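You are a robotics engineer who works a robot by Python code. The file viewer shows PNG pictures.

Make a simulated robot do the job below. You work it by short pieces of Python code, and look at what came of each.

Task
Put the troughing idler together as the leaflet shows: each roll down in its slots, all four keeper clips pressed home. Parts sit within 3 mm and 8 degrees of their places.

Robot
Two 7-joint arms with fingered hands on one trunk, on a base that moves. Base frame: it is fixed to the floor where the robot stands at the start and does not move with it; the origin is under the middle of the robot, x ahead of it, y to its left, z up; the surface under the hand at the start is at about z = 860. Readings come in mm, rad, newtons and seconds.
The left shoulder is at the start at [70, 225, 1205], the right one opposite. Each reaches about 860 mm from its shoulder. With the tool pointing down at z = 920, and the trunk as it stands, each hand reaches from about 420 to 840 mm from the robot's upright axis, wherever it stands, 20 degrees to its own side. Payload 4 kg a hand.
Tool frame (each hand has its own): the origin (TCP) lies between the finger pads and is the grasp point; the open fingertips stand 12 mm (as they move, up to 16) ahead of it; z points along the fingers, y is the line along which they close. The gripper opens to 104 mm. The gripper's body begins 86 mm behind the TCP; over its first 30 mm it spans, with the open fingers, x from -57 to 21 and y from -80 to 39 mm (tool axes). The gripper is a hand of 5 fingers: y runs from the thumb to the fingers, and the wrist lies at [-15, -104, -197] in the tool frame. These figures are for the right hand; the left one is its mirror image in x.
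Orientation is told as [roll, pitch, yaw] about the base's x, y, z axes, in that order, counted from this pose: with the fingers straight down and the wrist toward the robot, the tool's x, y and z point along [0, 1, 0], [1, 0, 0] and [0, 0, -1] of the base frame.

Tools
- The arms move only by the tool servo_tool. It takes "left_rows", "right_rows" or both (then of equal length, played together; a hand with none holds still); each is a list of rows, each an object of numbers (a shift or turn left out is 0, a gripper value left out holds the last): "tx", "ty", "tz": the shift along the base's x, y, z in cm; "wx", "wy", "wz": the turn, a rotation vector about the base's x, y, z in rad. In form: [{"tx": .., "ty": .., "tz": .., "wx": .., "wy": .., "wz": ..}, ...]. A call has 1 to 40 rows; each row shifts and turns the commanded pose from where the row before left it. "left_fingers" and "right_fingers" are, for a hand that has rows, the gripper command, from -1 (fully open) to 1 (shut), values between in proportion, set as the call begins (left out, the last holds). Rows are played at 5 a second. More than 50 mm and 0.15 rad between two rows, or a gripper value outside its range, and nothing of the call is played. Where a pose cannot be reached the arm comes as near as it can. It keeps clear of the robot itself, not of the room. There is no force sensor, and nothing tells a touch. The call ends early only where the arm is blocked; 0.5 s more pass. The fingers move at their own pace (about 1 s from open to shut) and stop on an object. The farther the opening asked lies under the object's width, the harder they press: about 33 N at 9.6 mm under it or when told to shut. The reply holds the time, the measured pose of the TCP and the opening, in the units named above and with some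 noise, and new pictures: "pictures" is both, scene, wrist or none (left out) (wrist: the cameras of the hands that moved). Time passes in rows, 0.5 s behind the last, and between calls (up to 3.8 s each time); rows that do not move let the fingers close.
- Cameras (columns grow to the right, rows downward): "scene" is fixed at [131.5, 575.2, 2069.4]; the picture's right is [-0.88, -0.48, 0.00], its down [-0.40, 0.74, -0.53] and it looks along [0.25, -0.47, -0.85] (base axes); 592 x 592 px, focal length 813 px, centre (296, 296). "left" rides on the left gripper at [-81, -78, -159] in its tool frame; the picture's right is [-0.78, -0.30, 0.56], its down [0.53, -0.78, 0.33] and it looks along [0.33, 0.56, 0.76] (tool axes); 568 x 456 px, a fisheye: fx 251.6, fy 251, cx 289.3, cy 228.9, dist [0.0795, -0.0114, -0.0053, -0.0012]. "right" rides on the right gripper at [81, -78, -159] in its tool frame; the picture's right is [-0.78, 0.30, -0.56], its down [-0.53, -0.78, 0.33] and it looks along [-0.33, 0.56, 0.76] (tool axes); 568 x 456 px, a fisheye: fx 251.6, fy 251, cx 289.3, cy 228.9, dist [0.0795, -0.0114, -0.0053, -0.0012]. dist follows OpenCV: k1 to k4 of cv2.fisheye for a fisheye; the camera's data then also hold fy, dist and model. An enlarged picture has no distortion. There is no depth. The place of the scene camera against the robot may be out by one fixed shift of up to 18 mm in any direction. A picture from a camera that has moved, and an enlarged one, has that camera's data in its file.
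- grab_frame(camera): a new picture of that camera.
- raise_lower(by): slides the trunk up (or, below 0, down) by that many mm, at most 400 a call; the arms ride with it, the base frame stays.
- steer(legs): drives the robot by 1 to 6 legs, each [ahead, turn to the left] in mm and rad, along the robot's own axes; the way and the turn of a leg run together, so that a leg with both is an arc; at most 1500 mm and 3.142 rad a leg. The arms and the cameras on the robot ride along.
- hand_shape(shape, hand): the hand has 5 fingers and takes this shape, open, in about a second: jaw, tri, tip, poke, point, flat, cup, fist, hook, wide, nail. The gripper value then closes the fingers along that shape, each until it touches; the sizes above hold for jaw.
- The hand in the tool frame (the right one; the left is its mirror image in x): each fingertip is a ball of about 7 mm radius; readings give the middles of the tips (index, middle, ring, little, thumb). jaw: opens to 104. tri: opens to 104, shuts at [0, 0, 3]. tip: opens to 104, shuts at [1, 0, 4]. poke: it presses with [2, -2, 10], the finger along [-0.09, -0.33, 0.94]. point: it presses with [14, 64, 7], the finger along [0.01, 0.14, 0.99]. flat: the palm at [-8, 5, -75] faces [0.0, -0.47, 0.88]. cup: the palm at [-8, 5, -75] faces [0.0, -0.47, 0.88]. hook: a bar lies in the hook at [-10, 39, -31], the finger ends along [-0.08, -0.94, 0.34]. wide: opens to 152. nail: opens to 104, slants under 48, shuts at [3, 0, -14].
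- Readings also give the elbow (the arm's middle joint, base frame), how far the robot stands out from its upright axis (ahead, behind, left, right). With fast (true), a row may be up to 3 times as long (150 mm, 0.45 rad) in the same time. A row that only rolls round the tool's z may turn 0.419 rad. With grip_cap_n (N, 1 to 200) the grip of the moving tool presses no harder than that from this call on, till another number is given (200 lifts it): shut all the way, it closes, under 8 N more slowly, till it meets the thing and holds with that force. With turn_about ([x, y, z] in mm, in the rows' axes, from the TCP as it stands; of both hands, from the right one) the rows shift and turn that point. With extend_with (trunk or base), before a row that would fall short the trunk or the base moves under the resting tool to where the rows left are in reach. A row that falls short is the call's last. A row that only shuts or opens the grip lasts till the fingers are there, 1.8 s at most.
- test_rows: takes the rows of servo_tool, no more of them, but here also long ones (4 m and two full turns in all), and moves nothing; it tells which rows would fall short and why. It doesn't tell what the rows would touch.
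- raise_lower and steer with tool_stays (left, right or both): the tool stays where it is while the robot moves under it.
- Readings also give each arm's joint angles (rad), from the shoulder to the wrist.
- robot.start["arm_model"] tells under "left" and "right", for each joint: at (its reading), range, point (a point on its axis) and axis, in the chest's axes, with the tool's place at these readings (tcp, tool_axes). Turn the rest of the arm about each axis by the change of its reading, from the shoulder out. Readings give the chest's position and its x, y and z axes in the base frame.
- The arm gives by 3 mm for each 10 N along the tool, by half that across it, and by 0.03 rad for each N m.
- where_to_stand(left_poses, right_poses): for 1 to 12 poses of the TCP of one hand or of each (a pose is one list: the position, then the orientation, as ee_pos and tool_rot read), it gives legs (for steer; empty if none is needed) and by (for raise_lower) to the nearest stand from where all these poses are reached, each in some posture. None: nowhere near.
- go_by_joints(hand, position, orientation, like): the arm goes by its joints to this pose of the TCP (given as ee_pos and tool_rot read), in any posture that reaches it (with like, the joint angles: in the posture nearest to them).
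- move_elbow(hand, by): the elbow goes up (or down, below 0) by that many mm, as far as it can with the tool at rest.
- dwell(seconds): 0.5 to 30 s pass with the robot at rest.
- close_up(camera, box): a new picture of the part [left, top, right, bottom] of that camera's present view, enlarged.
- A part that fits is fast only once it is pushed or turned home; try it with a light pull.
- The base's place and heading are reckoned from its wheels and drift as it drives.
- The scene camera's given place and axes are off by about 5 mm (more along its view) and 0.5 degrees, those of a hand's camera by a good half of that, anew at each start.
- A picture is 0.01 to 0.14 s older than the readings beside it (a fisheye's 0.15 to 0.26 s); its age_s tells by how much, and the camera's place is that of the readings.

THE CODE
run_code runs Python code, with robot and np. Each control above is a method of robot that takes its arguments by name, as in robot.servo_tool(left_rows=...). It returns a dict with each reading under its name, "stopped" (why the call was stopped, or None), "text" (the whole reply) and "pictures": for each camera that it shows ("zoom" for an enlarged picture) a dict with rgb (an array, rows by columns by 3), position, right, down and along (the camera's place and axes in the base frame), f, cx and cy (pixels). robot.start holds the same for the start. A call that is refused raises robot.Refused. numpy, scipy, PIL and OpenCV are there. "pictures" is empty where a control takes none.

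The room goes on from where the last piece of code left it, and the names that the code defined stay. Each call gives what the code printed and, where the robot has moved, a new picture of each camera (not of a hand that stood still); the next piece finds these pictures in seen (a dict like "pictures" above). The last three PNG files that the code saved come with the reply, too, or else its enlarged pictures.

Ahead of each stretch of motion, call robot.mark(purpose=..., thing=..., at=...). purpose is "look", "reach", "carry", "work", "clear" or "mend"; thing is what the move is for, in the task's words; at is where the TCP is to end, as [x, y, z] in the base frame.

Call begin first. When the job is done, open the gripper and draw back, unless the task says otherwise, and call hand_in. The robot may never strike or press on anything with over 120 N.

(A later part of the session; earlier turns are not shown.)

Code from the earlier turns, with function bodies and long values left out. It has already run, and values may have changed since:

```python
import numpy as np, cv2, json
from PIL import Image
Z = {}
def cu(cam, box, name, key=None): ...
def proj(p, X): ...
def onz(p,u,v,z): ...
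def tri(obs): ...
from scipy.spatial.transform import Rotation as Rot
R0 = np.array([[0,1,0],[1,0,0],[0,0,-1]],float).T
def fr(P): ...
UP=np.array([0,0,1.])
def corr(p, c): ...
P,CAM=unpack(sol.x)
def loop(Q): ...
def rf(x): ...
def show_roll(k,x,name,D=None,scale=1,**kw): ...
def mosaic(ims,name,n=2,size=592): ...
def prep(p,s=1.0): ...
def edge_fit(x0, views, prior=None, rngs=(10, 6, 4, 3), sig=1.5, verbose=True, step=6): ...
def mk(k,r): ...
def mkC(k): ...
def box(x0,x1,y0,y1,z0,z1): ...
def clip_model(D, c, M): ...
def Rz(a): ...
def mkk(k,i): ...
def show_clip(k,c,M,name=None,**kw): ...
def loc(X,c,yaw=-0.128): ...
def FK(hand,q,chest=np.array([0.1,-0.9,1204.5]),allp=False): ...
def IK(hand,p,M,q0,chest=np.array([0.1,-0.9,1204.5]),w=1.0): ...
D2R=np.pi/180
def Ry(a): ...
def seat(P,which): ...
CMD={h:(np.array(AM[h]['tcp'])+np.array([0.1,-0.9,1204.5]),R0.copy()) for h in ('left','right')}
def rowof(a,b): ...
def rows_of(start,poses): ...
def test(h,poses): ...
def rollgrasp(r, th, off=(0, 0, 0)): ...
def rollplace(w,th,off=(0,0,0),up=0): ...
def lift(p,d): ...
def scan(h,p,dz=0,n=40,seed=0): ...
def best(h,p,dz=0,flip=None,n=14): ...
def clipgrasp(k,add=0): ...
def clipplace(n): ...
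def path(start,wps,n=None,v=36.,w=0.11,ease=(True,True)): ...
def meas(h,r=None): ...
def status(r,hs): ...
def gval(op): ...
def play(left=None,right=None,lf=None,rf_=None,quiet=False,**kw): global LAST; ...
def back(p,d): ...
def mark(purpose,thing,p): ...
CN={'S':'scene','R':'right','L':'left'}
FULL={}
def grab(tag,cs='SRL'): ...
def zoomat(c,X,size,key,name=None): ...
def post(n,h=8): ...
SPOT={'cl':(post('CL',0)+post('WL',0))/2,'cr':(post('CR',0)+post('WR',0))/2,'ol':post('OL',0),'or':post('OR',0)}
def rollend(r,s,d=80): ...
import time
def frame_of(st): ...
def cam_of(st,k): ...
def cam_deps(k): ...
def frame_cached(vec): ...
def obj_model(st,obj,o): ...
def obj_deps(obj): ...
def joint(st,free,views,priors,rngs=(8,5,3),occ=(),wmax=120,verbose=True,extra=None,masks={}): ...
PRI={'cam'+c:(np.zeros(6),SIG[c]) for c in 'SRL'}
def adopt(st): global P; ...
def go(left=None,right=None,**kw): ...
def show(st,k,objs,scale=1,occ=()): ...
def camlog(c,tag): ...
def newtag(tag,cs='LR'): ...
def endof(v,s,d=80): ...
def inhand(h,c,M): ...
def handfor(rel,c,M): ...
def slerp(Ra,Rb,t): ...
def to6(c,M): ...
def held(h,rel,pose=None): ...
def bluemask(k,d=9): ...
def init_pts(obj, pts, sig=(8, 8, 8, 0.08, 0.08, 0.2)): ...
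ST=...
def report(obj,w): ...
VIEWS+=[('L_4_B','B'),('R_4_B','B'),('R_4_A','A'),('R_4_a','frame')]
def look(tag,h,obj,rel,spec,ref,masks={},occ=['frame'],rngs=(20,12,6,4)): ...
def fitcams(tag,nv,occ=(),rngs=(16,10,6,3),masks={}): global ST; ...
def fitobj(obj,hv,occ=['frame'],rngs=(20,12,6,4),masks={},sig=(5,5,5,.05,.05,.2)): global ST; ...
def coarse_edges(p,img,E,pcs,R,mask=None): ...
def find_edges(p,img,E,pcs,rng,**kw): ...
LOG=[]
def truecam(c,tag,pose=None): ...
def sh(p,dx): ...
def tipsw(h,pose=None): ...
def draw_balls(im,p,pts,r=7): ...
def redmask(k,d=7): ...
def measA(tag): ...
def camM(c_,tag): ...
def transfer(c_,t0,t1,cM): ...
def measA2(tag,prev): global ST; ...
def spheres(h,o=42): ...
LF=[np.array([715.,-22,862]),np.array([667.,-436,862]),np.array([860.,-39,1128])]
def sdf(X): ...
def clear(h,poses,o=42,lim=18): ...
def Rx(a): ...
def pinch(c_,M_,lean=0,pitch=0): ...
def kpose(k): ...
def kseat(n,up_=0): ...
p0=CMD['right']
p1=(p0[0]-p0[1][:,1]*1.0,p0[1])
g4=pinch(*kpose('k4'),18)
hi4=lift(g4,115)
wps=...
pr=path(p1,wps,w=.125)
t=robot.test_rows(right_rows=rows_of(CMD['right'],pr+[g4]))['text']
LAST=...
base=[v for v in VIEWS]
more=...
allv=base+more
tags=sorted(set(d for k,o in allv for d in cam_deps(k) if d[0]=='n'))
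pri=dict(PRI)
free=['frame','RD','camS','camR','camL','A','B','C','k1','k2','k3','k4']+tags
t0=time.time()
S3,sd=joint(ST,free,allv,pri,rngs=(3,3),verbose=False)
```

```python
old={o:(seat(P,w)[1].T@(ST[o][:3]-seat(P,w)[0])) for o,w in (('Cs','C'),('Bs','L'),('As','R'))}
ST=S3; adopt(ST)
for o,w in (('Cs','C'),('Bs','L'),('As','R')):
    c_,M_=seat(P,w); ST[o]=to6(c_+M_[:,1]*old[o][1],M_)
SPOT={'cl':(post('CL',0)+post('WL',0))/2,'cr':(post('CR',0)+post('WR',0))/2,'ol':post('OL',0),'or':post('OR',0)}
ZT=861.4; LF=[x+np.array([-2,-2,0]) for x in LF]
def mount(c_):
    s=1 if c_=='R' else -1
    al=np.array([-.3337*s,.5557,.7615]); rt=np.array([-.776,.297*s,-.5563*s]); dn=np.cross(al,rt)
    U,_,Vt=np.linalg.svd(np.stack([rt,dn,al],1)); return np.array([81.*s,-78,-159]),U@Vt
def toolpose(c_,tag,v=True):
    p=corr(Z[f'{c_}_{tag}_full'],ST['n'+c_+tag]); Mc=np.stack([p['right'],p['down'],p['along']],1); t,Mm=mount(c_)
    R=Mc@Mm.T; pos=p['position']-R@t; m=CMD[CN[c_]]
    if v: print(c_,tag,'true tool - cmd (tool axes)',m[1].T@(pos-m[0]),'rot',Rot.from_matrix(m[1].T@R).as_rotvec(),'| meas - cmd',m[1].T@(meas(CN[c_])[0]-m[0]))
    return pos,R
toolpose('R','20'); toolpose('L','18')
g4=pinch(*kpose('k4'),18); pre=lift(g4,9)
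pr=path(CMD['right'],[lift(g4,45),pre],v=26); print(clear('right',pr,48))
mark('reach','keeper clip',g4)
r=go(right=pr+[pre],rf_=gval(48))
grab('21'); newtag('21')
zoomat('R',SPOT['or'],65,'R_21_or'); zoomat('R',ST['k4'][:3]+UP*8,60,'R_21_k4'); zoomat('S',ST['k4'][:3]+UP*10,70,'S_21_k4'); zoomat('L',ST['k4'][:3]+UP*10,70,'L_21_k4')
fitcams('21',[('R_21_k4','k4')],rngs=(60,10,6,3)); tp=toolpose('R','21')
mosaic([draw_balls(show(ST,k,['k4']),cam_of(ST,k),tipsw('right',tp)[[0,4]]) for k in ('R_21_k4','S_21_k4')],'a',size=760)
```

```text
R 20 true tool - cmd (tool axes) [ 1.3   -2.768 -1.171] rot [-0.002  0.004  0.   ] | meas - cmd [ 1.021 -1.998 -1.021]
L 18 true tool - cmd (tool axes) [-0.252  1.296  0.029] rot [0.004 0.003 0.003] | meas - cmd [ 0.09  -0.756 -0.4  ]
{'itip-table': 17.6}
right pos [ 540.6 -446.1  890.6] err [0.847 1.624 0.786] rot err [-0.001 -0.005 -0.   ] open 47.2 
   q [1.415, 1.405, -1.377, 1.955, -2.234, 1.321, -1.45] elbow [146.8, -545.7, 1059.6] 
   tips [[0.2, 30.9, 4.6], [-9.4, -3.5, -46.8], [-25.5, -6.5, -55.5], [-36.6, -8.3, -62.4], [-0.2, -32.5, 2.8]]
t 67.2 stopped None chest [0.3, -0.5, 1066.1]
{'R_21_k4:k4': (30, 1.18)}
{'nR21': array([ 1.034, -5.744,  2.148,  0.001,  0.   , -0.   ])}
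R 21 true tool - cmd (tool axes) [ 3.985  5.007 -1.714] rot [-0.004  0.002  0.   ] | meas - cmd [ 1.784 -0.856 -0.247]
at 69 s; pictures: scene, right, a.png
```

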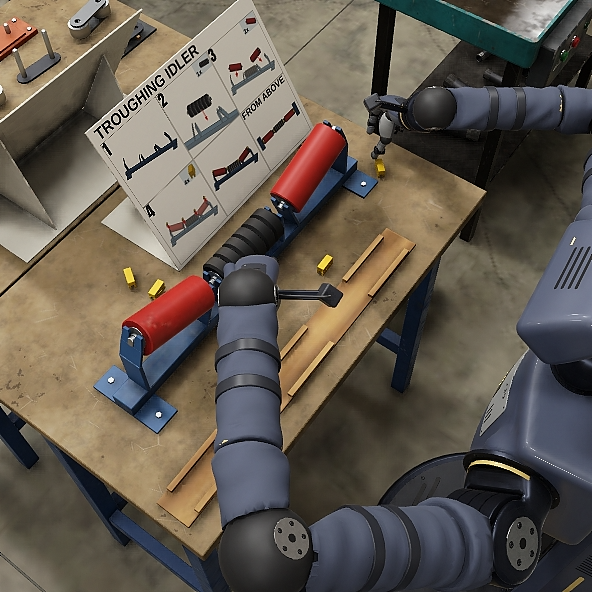

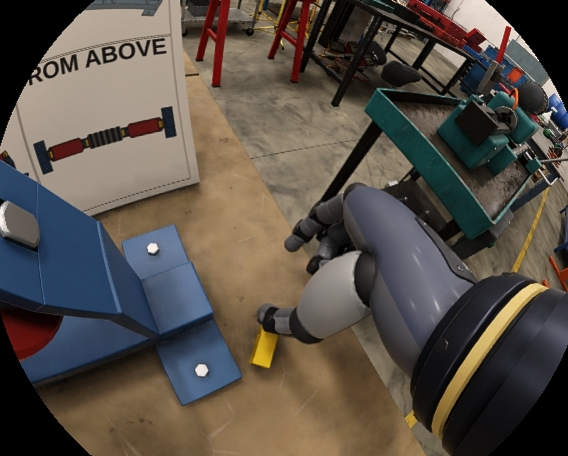

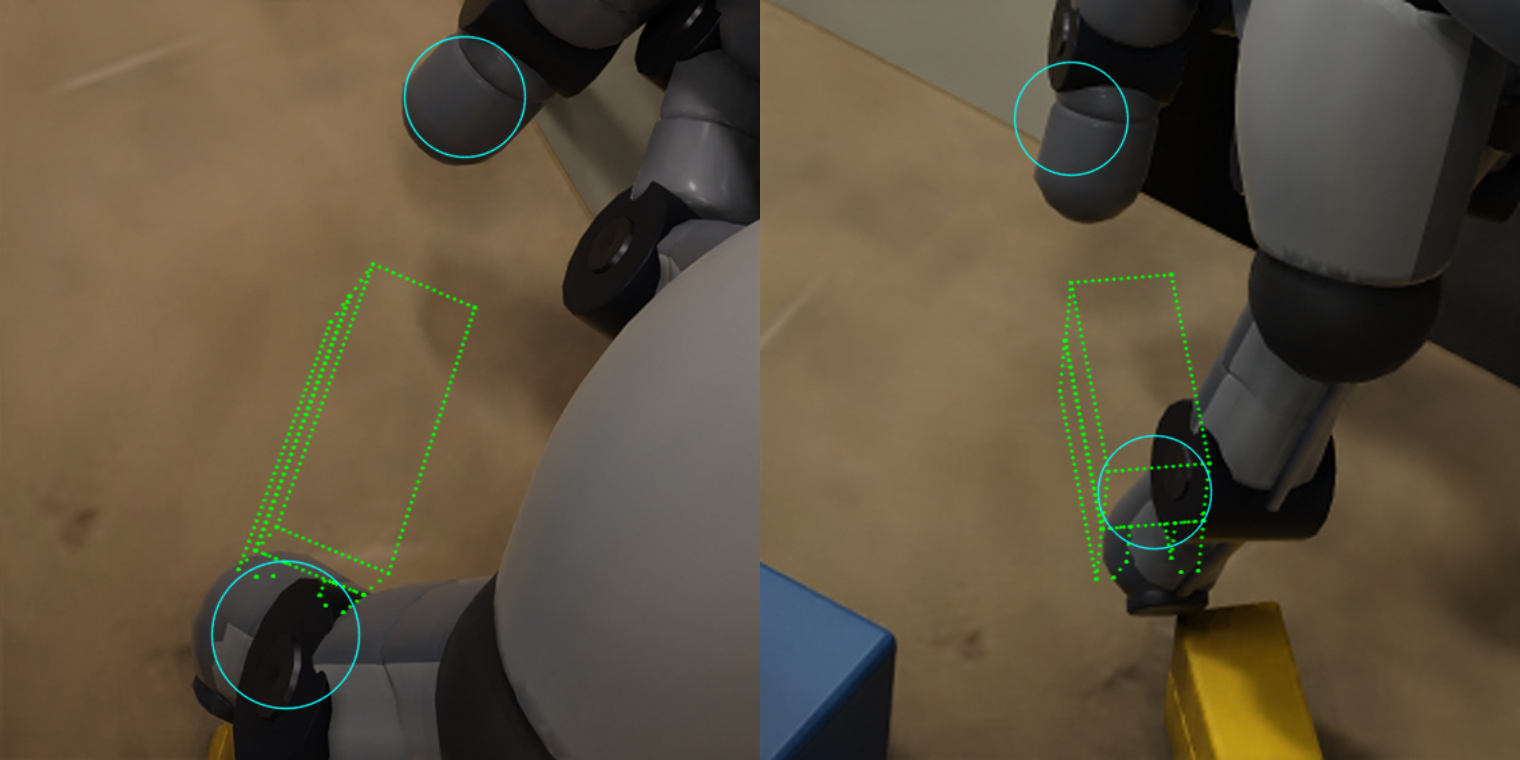

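```python
grab('22'); newtag('22')
Xn=onz(corr(FULL['S'],CAM['S']),381,168,ZT+19.4); print(Xn)
zoomat('R',Xn-UP*8,55,'R_22_k4'); zoomat('S',Xn-UP*8,55,'S_22_k4'); zoomat('L',Xn-UP*8,55,'L_22_k4'); zoomat('S',Xn,160,'S_22_w')
mosaic([Z[k]['rgb'] for k in ('R_22_k4','S_22_k4','L_22_k4','S_22_w')],'a')
Image.fromarray(FULL['L']['rgb']).save('b.png')
```

```text
[ 500.371 -399.614  880.8  ]
at 72 s; pictures: a.png, b.png
```

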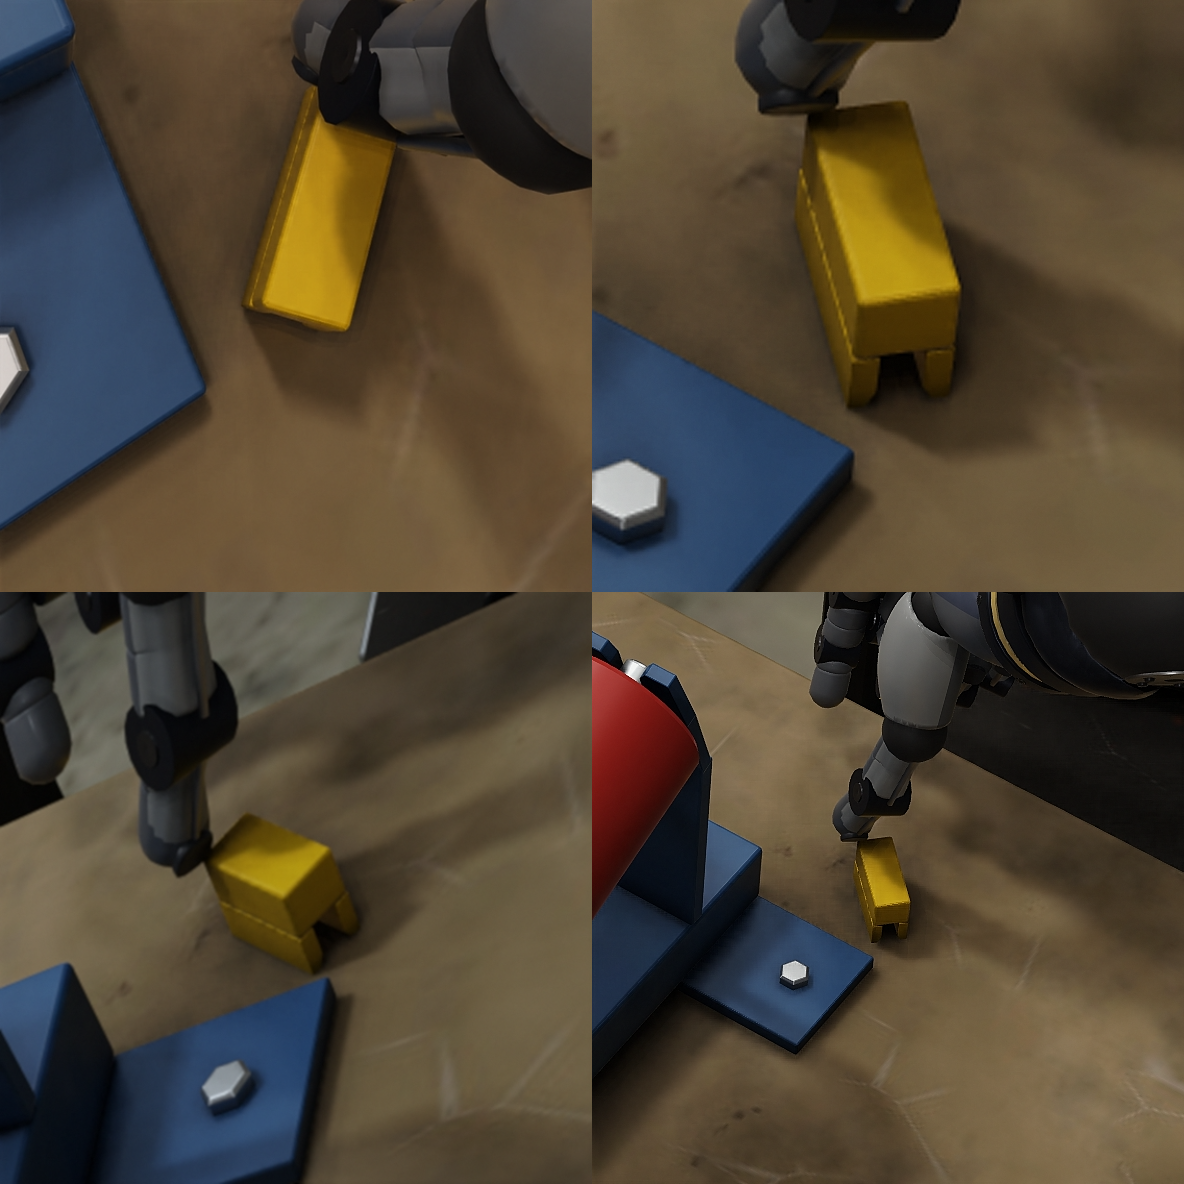

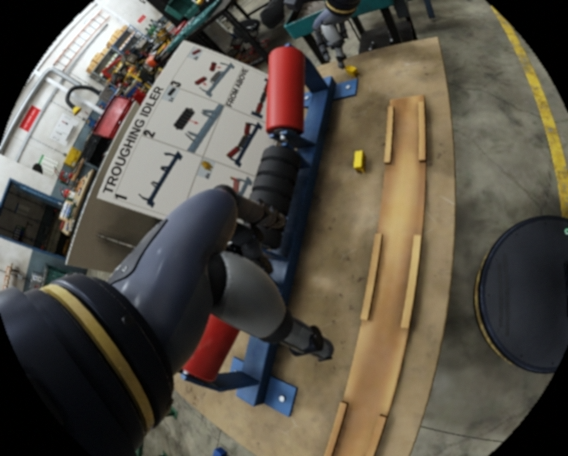

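```python
ST['k4b']=np.array([Xn[0],Xn[1],ZT+9.1,-0.94]); ST['nL22']=ST['nL18'].copy()
zoomat('L',SPOT['cr'],75,'L_22_cr'); zoomat('L',ST['k3'][:3],45,'L_22_k3'); zoomat('L',SPOT['ol'],65,'L_22_ol'); zoomat('L',SPOT['or'],65,'L_22_or')
fitcams('22',[('L_22_cr','frame'),('L_22_k3','k3'),('L_22_ol','frame'),('L_22_or','frame')],occ=['Cs','As','Bs'],rngs=(20,10,6,3))
def yelmask(k,d=7):
    im=Z[k]['rgb'].astype(float)+1; m=((im[...,2]<im[...,0]*0.33)&(im[...,1]>im[...,0]*0.55)&(im[...,0]>35)).astype(np.uint8)
    m=cv2.morphologyEx(m,cv2.MORPH_OPEN,np.ones((5,5),np.uint8))
    return cv2.dilate(m,np.ones((2*d+1,2*d+1),np.uint8))>0
ST,sd=joint(ST,['k4b'],[('S_22_k4','k4b'),('L_22_k4','k4b')],{'k4b':(ST['k4b'],np.array([5,5,.3,.2]))},rngs=(60,14,8,4)); print(ST['k4b'],sd)
fitcams('22',[('R_22_k4','k4b')],rngs=(60,10,6,3),masks={'R_22_k4':yelmask('R_22_k4')}); tp=toolpose('R','22')
grab('23','S'); zoomat('S',Xn-UP*8,55,'S_23_k4')
print('change',np.abs(Z['S_23_k4']['rgb'].astype(int)-Z['S_22_k4']['rgb']).mean())
for k in ('k1','k2','k3'): zoomat('S',ST[k][:3],45,'S_23_'+k)
mosaic([draw_balls(show(ST,k,['k4b']),cam_of(ST,k),tipsw('right',tp)[[0,4]]) for k in ('R_22_k4','S_23_k4','L_22_k4')]+[show(ST,'S_23_'+k,[k]) for k in ('k1','k2','k3')],'a',n=3,size=500)
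```

```text
{'L_22_cr:frame': (322, 0.52), 'L_22_k3:k3': (201, 0.53), 'L_22_ol:frame': (148, 0.36), 'L_22_or:frame': (68, 0.39)}
{'nL22': array([-0.866, -0.521,  0.627, -0.   , -0.   , -0.   ])}
{'S_22_k4:k4b': (299, 0.77), 'L_22_k4:k4b': (166, 0.63)}
[ 505.083 -405.99   870.225   -0.909] {'k4b': array([0.067, 0.164, 0.161, 0.003])}
{'R_22_k4:k4b': (220, 0.69)}
{'nR22': array([ 0.157,  1.051,  1.358,  0.   , -0.   , -0.   ])}
R 22 true tool - cmd (tool axes) [ 1.318 -1.128  0.542] rot [-0.003  0.002  0.   ] | meas - cmd [ 1.784 -0.856 -0.247]
change 0.8109763056975895
at 76 s; pictures: a.png
```

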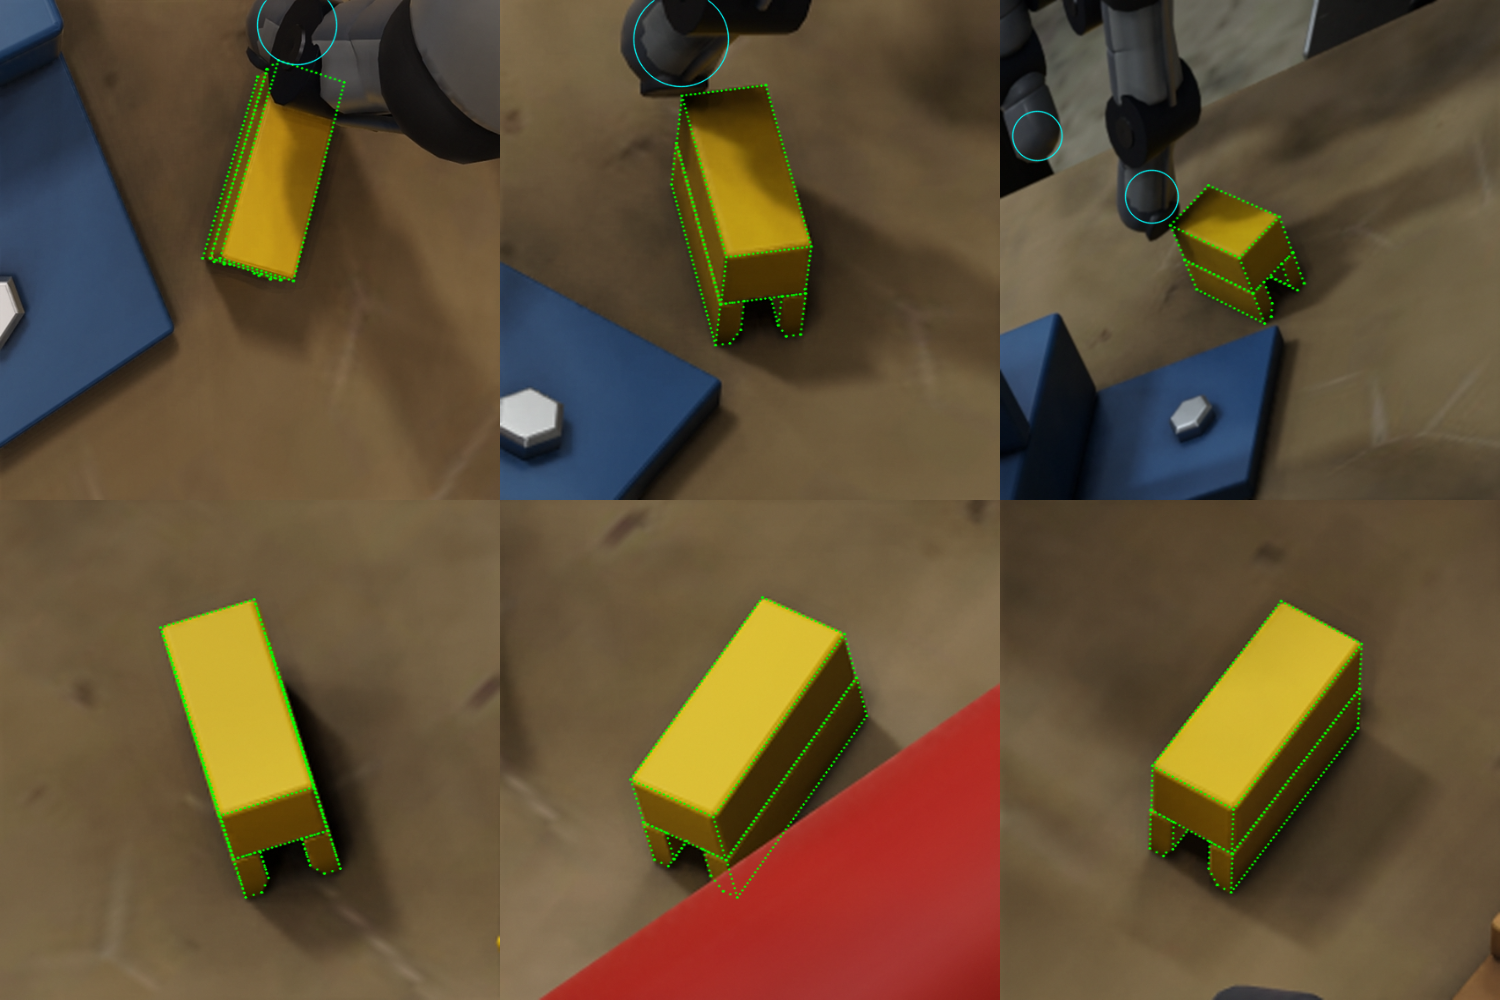

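```python
ST['nR21']=ST['nR22'].copy()
Xi,e=tri([(cam_of(ST,'R_21_k4'),463/1.338,103/1.338),(cam_of(ST,'S_21_k4'),329/1.284,168/1.284),(cam_of(ST,'L_22_k4'),38,158*568/592)])
print('index tip in true tool',tp[1].T@(Xi-tp[0]),'in cmd',CMD['right'][1].T@(Xi-CMD['right'][0]),e,LAST['right_fingertips'][0])
o_,ew_,es_=fr(P); Xf,e=tri([(cam_of(ST,'S_22_k4'),261,452),(cam_of(ST,'R_22_k4'),205*568/592,388*568/592),(cam_of(ST,'L_22_k4'),330*568/592,387*568/592)]); print('foot corner',Xf,e,(Xf-o_)@ew_,(Xf-o_)@es_)
ST['k4old']=ST['k4'].copy(); ST['k4']=ST['k4b'].copy()
_sdf0=sdf
def sdf(X):
    out=_sdf0(X); o,ew,es=fr(P); Y=np.abs((X-o)@np.stack([ew,es,UP],1)); 
    q=np.stack([Y[:,0]-abs((Xf-o)@ew),np.abs(Y[:,1]-abs((Xf-o)@es)+26)-26,Y[:,2]-Xf[2]],1)
    out['foot']=np.linalg.norm(np.maximum(q,0),axis=1)+np.minimum(q.max(1),0); return out
for l in (18,25,32):
    g=pinch(*kpose('k4'),l); print(l,clear('right',[g,lift(g,15),lift(g,30)],44,lim=30),'\n   ',clear('right',pinch(*kseat('OR'),l),31),best('right',g,-140,True),best('right',pinch(*kseat('OR'),l),-140,True))
```

```text
index tip in true tool [ 1.865 28.637  2.249] in cmd [ 3.177 27.517  2.705] [0.52, 0.12, 0.49] [0.2, 30.9, 4.6]
foot corner [ 495.299 -380.096  865.662] [0.19, 0.11, 0.23] -68.90621357361633 -318.31616121937384
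18 {'itip-table': 8.6, 'ttip-table': 9.6, 'ttip-foot': 8.1, 'index-table': 16.5, 'thumb-table': 17.1, 'thumb-foot': 16.1} 
    {'itip-As': 2.6, 'itip-OR': 0.7, 'ttip-As': 3.2, 'ttip-OR': 1.6, 'index-As': 8.2, 'index-OR': 9.0, 'thumb-As': 9.0, 'thumb-OR': 9.2} (0.0, 0.37, array([ 0.71,  1.38, -0.63,  2.14, -2.3 ,  1.45, -1.46]), array([ 130., -548., 1020.])) (0.0, 0.63, array([ 2.13,  1.04, -1.77,  1.75, -1.74,  1.38, -2.32]), array([ 227., -501., 1158.]))
25 {'itip-table': 8.6, 'ttip-table': 9.5, 'ttip-foot': 8.1, 'index-table': 16.2, 'thumb-table': 16.7, 'thumb-foot': 16.2} 
    {'itip-As': 2.6, 'itip-OR': 0.8, 'ttip-As': 3.2, 'ttip-OR': 1.5, 'index-As': 8.8, 'index-OR': 8.8, 'thumb-As': 9.6, 'thumb-OR': 8.9} (0.0, 0.34, array([ 0.26,  1.4 , -0.21,  2.17, -2.33,  1.32, -1.41]), array([ 104., -551., 1013.])) (0.0, 0.67, array([ 2.05,  1.1 , -1.67,  1.74, -1.7 ,  1.34, -2.33]), array([ 219., -511., 1140.]))
32 {'itip-table': 8.7, 'ttip-table': 9.5, 'ttip-foot': 8.1, 'index-table': 15.8, 'curl-table': 24.1, 'thumb-table': 16.1, 'thumb-foot': 16.3} 
    {'itip-As': 2.5, 'itip-OR': 0.8, 'ttip-As': 3.3, 'ttip-OR': 1.5, 'index-As': 9.3, 'index-OR': 8.4, 'thumb-As': 10.1, 'thumb-OR': 8.5} (0.0, 0.31, array([-0.08,  1.26,  0.17,  2.2 , -2.4 ,  1.27, -1.46]), array([  82., -542.,  967.])) (0.0, 0.66, array([ 2.02,  1.15, -1.64,  1.73, -1.63,  1.27, -2.34]), array([ 208., -519., 1129.]))
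at 76 s; pictures: none, as the robot has not moved
```

```python
CMD['right']=(CMD['right'][0]+np.array([.2,1.8,.3]),CMD['right'][1])
g4=pinch(*kpose('k4'),18); p0=CMD['right']; pre=lift(g4,4)
pr=path(p0,[lift(p0,14),((p0[0]+g4[0])/2+UP*26,g4[1]),lift(g4,22),pre],v=17)
mark('mend','keeper clip',g4)
r=go(right=pr+[pre],rf_=gval(46))
grab('24'); newtag('24')
zoomat('R',ST['k4'][:3]+UP*6,55,'R_24_k4'); zoomat('S',ST['k4'][:3]+UP*8,60,'S_24_k4'); zoomat('L',ST['k4'][:3]+UP*8,60,'L_24_k4'); ST['nL24']=ST['nL22'].copy()
fitcams('24',[('R_24_k4','k4')],rngs=(60,10,6,3),masks={'R_24_k4':yelmask('R_24_k4',40)}); tp=toolpose('R','24')
c_,M_=kpose('k4'); print('tips in clip frame',(tipsw('right',tp)[[0,4]]-c_)@M_)
mosaic([draw_balls(show(ST,k,['k4']),cam_of(ST,k),tipsw('right',tp)[[0,4]]) for k in ('R_24_k4','S_24_k4','L_24_k4')],'a',n=3,size=540)
```

```text
right pos [ 505.  -407.2  885.1] err [ 0.77  -0.546  0.286] rot err [-0.001 -0.005 -0.002] open 46.1 
   q [1.384, 1.456, -1.368, 2.142, -2.253, 1.353, -1.374] elbow [124.9, -552.0, 1059.1] 
   tips [[0.0, 30.3, 3.9], [-9.4, -3.5, -46.8], [-25.5, -6.5, -55.5], [-36.6, -8.3, -62.4], [0.9, -31.4, 2.6]]
t 78.7 stopped None chest [0.3, -0.4, 1066.1]
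{'R_24_k4:k4': (273, 0.63)}
{'nR24': array([0.076, 0.676, 0.635, 0.   , 0.   , 0.   ])}
R 24 true tool - cmd (tool axes) [ 0.398  0.2   -0.042] rot [-0.002  0.003  0.002] | meas - cmd [ 0.348  0.904 -0.188]
tips in clip frame [[ 30.51    0.426  10.841]
 [-31.192   1.029  12.245]]
at 80 s; pictures: scene, right, a.png
```

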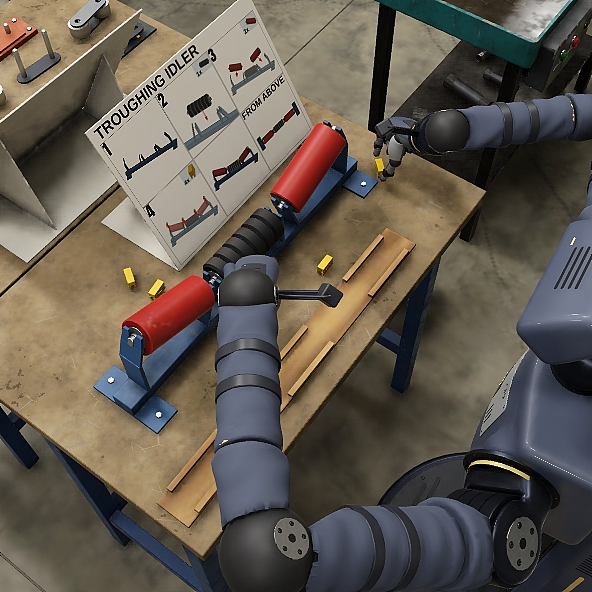

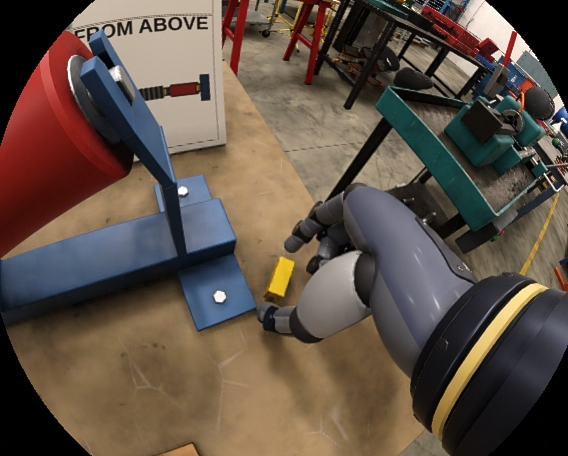

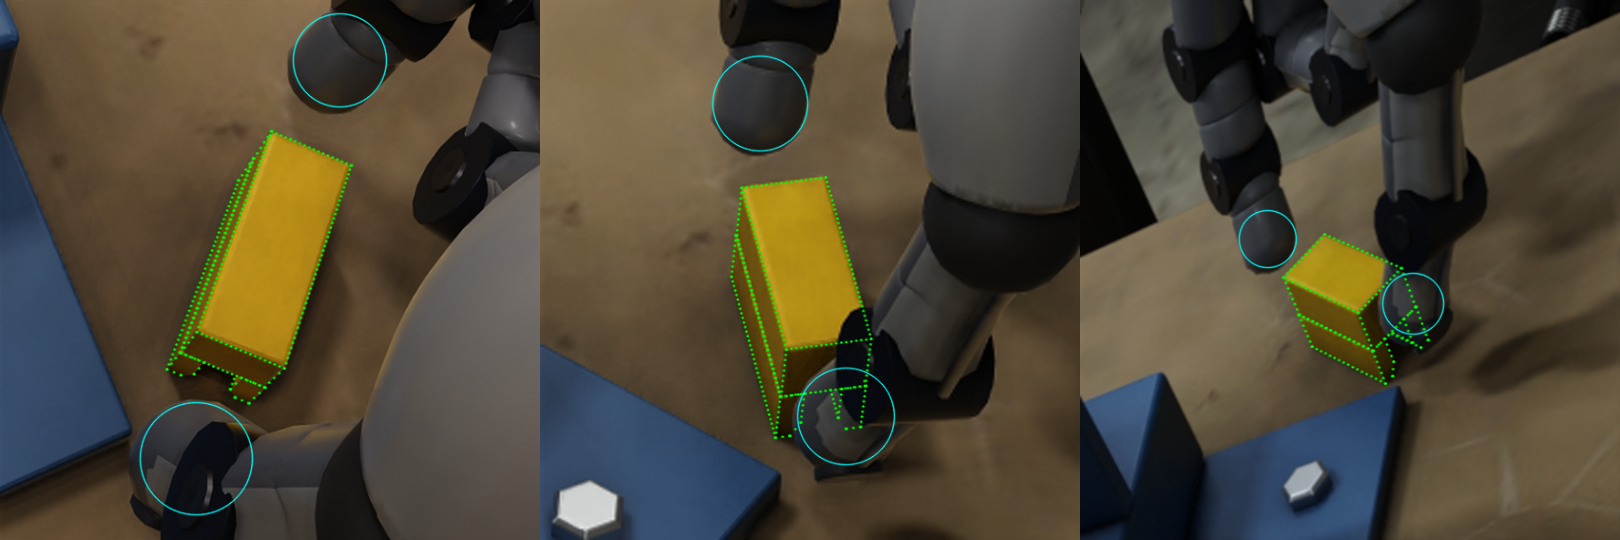

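```python
p0=CMD['right']; g=(p0[0]+M_@np.array([0.3,-0.6,-4.7]),p0[1])
mark('reach','keeper clip',g)
play(right=[(p0[0]+.6*(g[0]-p0[0]),g[1]),g],quiet=True)
r=play(right=[g],rf_=1.0,grip_cap_n=20)
def k6(c_,M_): return np.concatenate([c_,Rot.from_matrix(M_).as_rotvec()])
def kM(v): return v[:3],Rot.from_rotvec(v[3:]).as_matrix()
grab('25'); newtag('25'); ST['nL25']=ST['nL22'].copy(); ST['nR25']=ST['nR24'].copy(); ST['k4_25']=k6(*kpose('k4'))
zoomat('R',ST['k4'][:3]+UP*3,50,'R_25_k4'); zoomat('S',ST['k4'][:3]+UP*5,55,'S_25_k4'); zoomat('L',ST['k4'][:3]+UP*5,55,'L_25_k4')
tp=toolpose('R','25')
mosaic([draw_balls(show(ST,k,['k4_25']),cam_of(ST,k),tipsw('right',tp)[[0,4]]) for k in ('R_25_k4','S_25_k4','L_25_k4')],'a',n=3,size=540)
```

```text
right pos [ 504.5 -407.3  880.4] err [ 0.559 -0.04   0.286] rot err [-0.001 -0.005 -0.002] open 26.8 
   q [1.375, 1.456, -1.374, 2.14, -2.264, 1.344, -1.368] elbow [125.8, -553.1, 1061.5] 
   tips [[-0.1, 19.3, 4.1], [-9.3, -2.3, -50.7], [-25.1, -6.8, -60.1], [-36.1, -7.5, -66.1], [-0.5, -20.9, 3.1]]
t 82.5 stopped None chest [0.2, -0.4, 1066.1]
R 25 true tool - cmd (tool axes) [0.653 0.685 0.974] rot [-0.002  0.003  0.002] | meas - cmd [ 0.485  0.375 -0.144]
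at 84 s; pictures: scene, right, a.png
```

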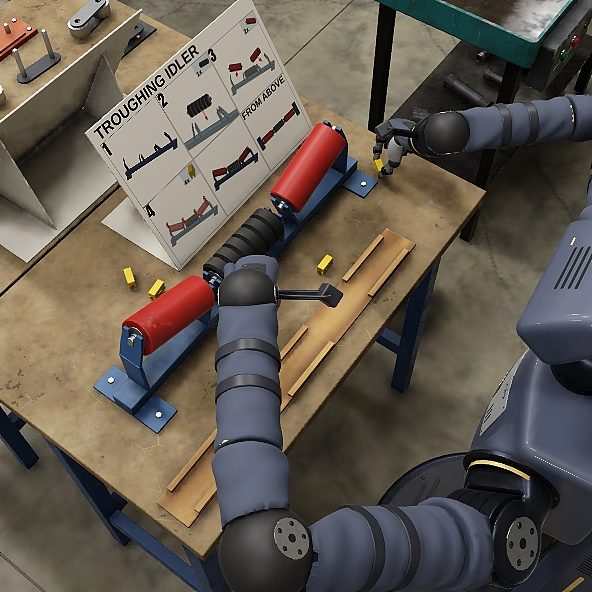

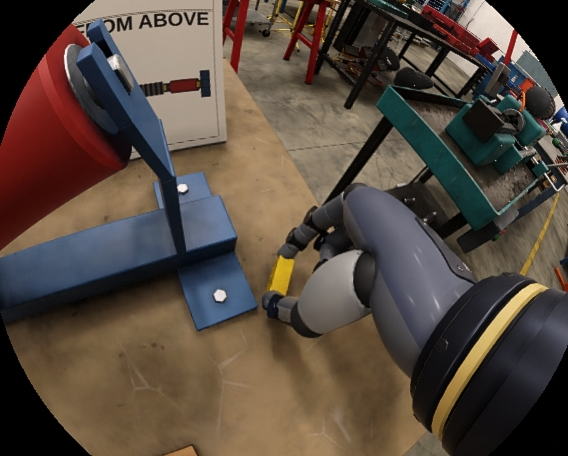

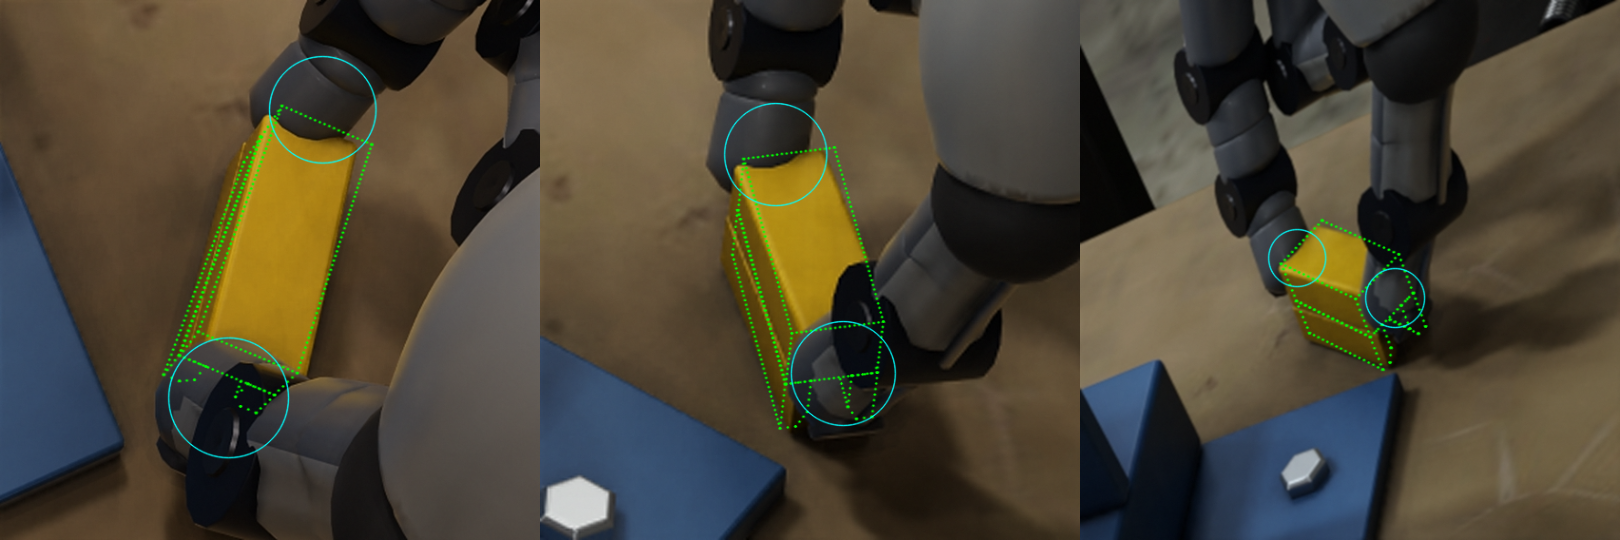

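```python
def fingermask(k,h,tp,r=9.0):
    p=cam_of(ST,k); m=np.ones(p['rgb'].shape[:2],np.uint8); tips=np.array(LAST[h+'_fingertips'],float); s=1 if h=='right' else -1
    i_,t_=tips[0],tips[4]
    chains=[[(i_+[0,0,1],r-.7),(i_+[1*s,5,-14],r+1)],[(t_+[0,0,1],r),(t_+[0,-4,-16],r+2),(t_+[0,-14,-45],r+3)]]
    for j,ch in enumerate(chains):
        for (a,ra),(b,rb) in zip(ch[:-1],ch[1:]):
            for t in np.linspace(0,1,8):
                X=tp[0]+tp[1]@(a+(b-a)*t); u,v=proj(p,X); rr=np.linalg.norm(proj(p,X+p['right']*(ra+(rb-ra)*t))-[u,v])
                cv2.circle(m,(int(u),int(v)),int(rr),0,-1)
    return m>0
def fitclip(obj,ks,h,tp,occ=(),rngs=(20,12,6,4),sig=(3,3,3,.15,.15,.15),use_f=True):
    global ST
    masks={k:(yelmask(k,max(8,rngs[0] if rngs[0]<45 else 60))&(fingermask(k,h,tp) if use_f else True)) for k in ks}
    ST,sd=joint(ST,[obj],[(k,obj) for k in ks],{obj:(ST[obj],np.array(sig))},rngs=rngs,occ=occ,masks=masks); print('sd',sd[obj])
fitclip('k4_25',['R_25_k4','S_25_k4','L_25_k4'],'right',tp,rngs=(25,16,10,6,4))
c1,M1=kM(ST['k4_25']); print('shift',M_.T@(c1-c_),'rot',Rot.from_matrix(M_.T@M1).as_rotvec()/D2R,'tips in clip',(tipsw('right',tp)[[0,4]]-c1)@M1)
mosaic([show(ST,k,['k4_25']) for k in ('R_25_k4','S_25_k4','L_25_k4')],'a',n=3,size=540)
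```

```text
{'R_25_k4:k4_25': (169, 0.56), 'S_25_k4:k4_25': (131, 0.87), 'L_25_k4:k4_25': (72, 0.34)}
sd [0.106 0.143 0.126 0.006 0.011 0.004]
shift [-1.01   0.419  0.511] rot [ 0.445 -1.169  5.159] tips in clip [[ 21.303  -1.927   4.074]
 [-18.767   1.101   5.637]]
at 84 s; pictures: a.png
```

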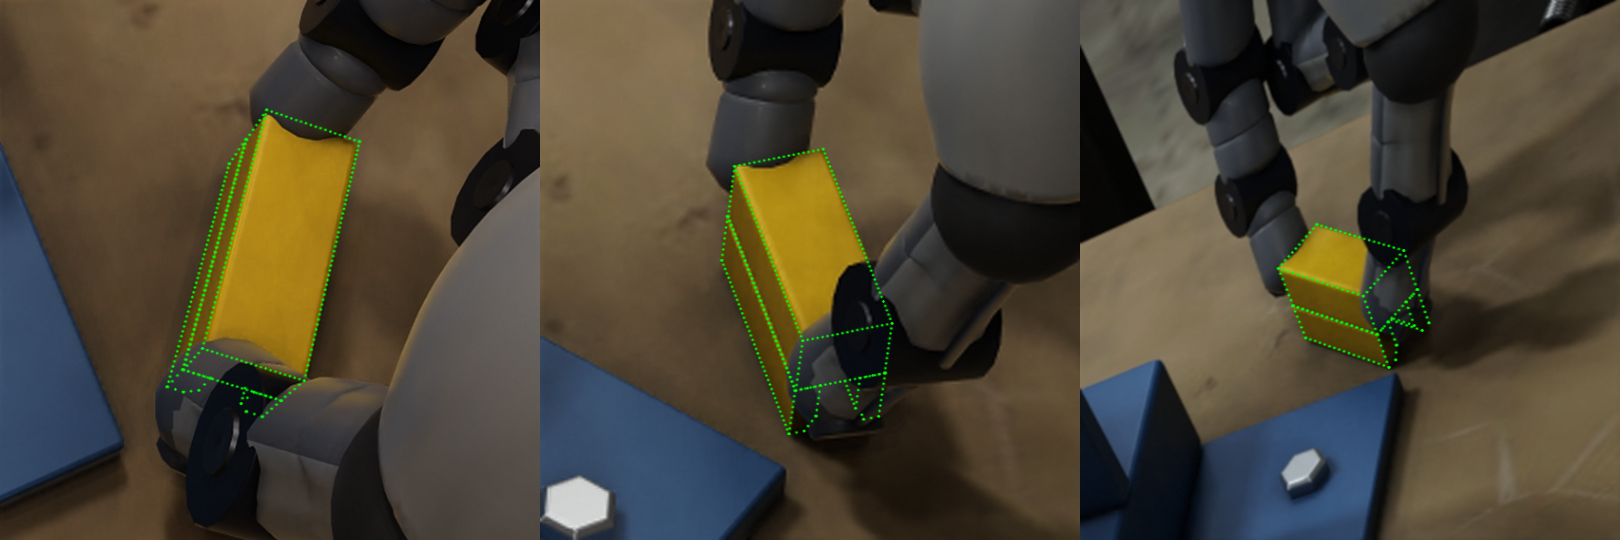

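```python
rel4=inhand('right',c1,M1); print(rel4[0])
hov=handfor(rel4,*kseat('OR',22)); p0=CMD['right']; R1,R2=p0[1],hov[1]
wps=[lift(p0,30),(np.array([505,-405,990.]),slerp(R1,R2,.3)),(np.array([535,-365,1075.]),slerp(R1,R2,.85)),handfor(rel4,*kseat('OR',44)),hov]
pr=path(p0,wps,v=30); print(len(pr),clear('right',pr,28,lim=25))
mark('carry','keeper clip',hov)
r=go(right=pr+[hov])
def lookclip(tag,h,k,rel,n,cams_,refs,up_=0,size=60):
    cs=''.join(sorted(set(cams_))); grab(tag,cs); newtag(tag,cs.replace('S',''))
    obj=f'{k}_{tag}'; ST[obj]=k6(*held(h,rel)); X=(ST[obj][:3]+kseat(n)[0])/2-UP*3; ks=[]; nv=[]
    for c_ in cams_:
        if zoomat(c_,X,size,f'{c_}_{tag}_k') is not None: ks.append(f'{c_}_{tag}_k')
    for i,(c_,X,sz,o) in enumerate(refs):
        if zoomat(c_,X,sz,f'{c_}_{tag}_r{i}') is not None: nv.append((f'{c_}_{tag}_r{i}',o))
    return obj,ks,nv
def repclip(obj,n):
    c_,M_=kM(ST[obj]); c0,M0=kseat(n)
    print('clip (w,n,u)',M0.T@(c_-c0),'rot',Rot.from_matrix(M0.T@M_).as_rotvec()/D2R,'leg ends',[M0.T@(c_+M_@[s*15.6,0,-9.1]-c0) for s in (1,-1)])
refs4=[('L',SPOT['cr'],75,'frame'),('L',ST['k3'][:3],45,'k3'),('L',SPOT['ol'],65,'frame'),('R',SPOT['cr'],75,'frame'),('R',endof(ST['As'],-1,65)-UP*10,80,'As'),('R',endof(ST['As'],1,65),80,'As')]
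obj,ks,nv=lookclip('26','right','k4',rel4,'OR','RSL',refs4,size=70)
mosaic([show(ST,k,[obj,'frame','As']) for k in ks+[v[0] for v in nv if v[0][0]=='R']],'a',n=3,size=540)
```

```text
[-0.82  -1.31   9.321]
14 {'itip-table': 17.6, 'ttip-table': 18.6, 'ttip-foot': 16.8, 'thumb-foot': 24.3, 'itip-As': 16.2, 'ttip-As': 14.9, 'itip-OR': 20.2, 'ttip-OR': 21.8, 'index-As': 24.2, 'thumb-As': 22.9}
right pos [ 574.8 -319.1 1056.5] err [ 0.909 -0.944 -0.32 ] rot err [ 0.002 -0.    -0.001] open 26.8 
   q [1.808, 0.986, -1.297, 1.724, -1.922, 1.648, -2.283] elbow [262.0, -488.1, 1113.9] 
   tips [[1.9, 19.4, 5.0], [-8.6, -1.6, -59.0], [-24.4, -4.7, -66.6], [-37.4, -5.5, -70.9], [3.4, -21.4, 2.8]]
t 87.7 stopped None chest [-0.8, -1.2, 1064.2]
at 90 s; pictures: scene, right, a.png
```

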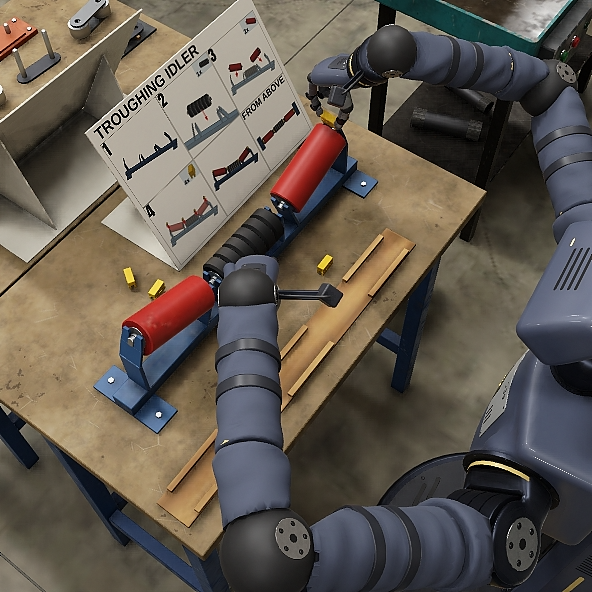

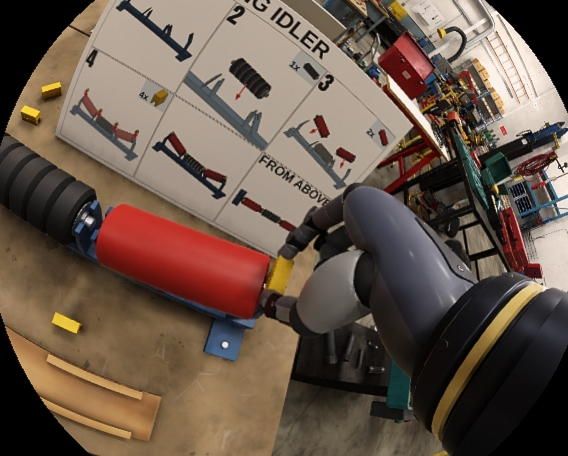

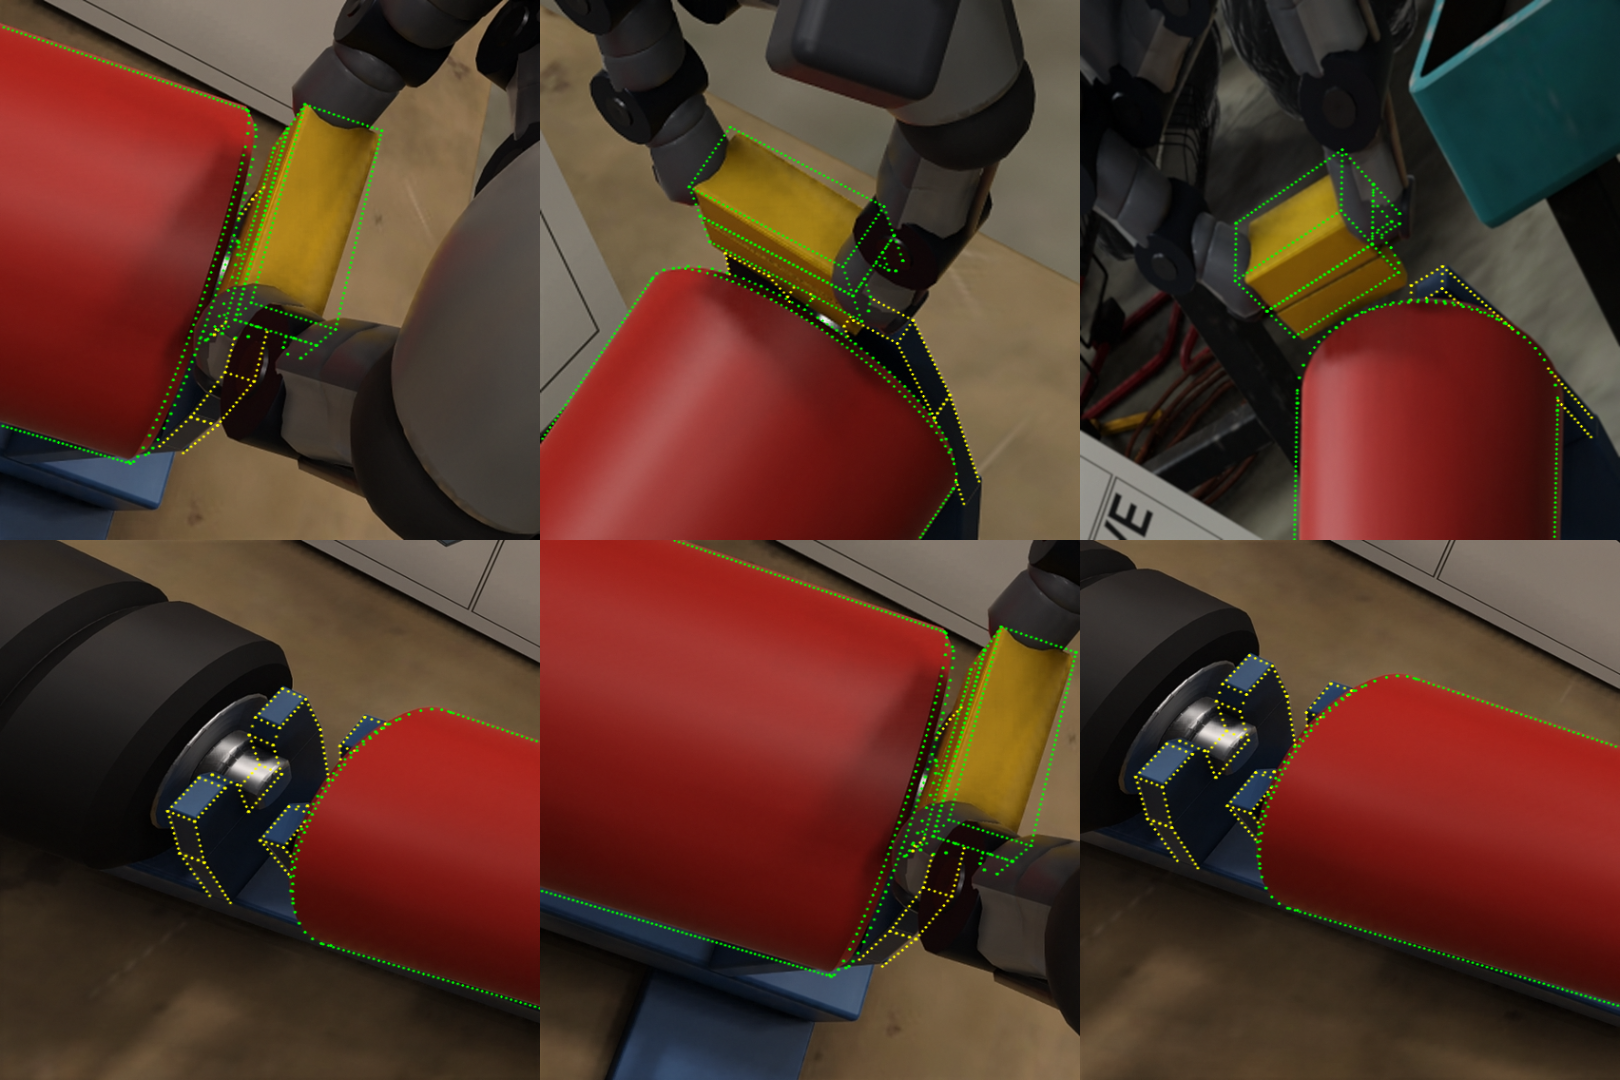

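```python
def meas_clip(tag,h,k,n,cams_,refs,init=None,size=60,rngs=(60,16,10,6,4),rel=None):
    obj,ks,nv=lookclip(tag,h,k,rel,n,cams_,refs,size=size)
    masks={v[0]:redmask(v[0]) for v in nv if v[1] in('As','Bs')}
    fitcams(tag,nv,occ=[o for o in ('Cs','As','Bs')]+['frame'],rngs=(20,10,6,3),masks=masks)
    c_='R' if h=='right' else 'L'; tp=toolpose(c_,tag)
    if init is not None: ST[obj]=k6(*transfer(c_,init,tag,kM(ST[f'{k}_{init}'])))
    fitclip(obj,ks,h,tp,occ=['As','Bs','Cs'],rngs=rngs); repclip(obj,n)
    c1,M1=kM(ST[obj]); print('tips in clip',((tipsw(h,tp)[[0,4]]-c1)@M1).tolist(),'clip in tool',tp[1].T@(c1-tp[0]),Rot.from_matrix(tp[1].T@M1@R0).as_rotvec()/D2R)
    mosaic([show(ST,k_,[obj,'frame'],occ=['As','Bs','Cs']) for k_ in ks],'a',n=len(ks),size=540)
    return obj,ks,tp
obj,ks,tp=meas_clip('27','right','k4','OR','RSL',refs4,rel=rel4)
mosaic([Z['R_26_k']['rgb'],Z['R_27_k']['rgb']],'b',size=568)
```

```text
{'L_27_r0:frame': (323, 0.56), 'L_27_r1:k3': (200, 0.58), 'L_27_r2:frame': (153, 0.32), 'R_27_r3:frame': (171, 0.78), 'R_27_r4:As': (207, 0.21), 'R_27_r5:As': (170, 0.65)}
{'nL27': array([-1.077, -0.779,  0.562, -0.001,  0.001, -0.001]), 'nR27': array([ 0.71 ,  1.059,  0.008,  0.002, -0.002,  0.001])}
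R 27 true tool - cmd (tool axes) [0.111 0.385 0.24 ] rot [0.001 0.002 0.002] | meas - cmd [-0.711  1.087  0.363]
{'R_27_k:k4_27': (120, 0.91), 'S_27_k:k4_27': (121, 1.67), 'L_27_k:k4_27': (143, 0.39)}
sd [0.102 0.052 0.048 0.003 0.006 0.005]
clip (w,n,u) [-4.852  4.675 23.842] rot [-1.867 -3.216  0.045] leg ends [array([11.234,  4.406, 15.636]), array([-19.917,   4.352,  13.886])]
tips in clip [[26.167752211882995, -5.213604117977223, 0.8204587898385556], [-14.061951809876302, -0.8345515894710784, 6.662103530339827]] clip in tool [ 3.579 -6.982  8.709] [ -3.687 -19.392  -5.952]
at 94 s; pictures: a.png, b.png
```

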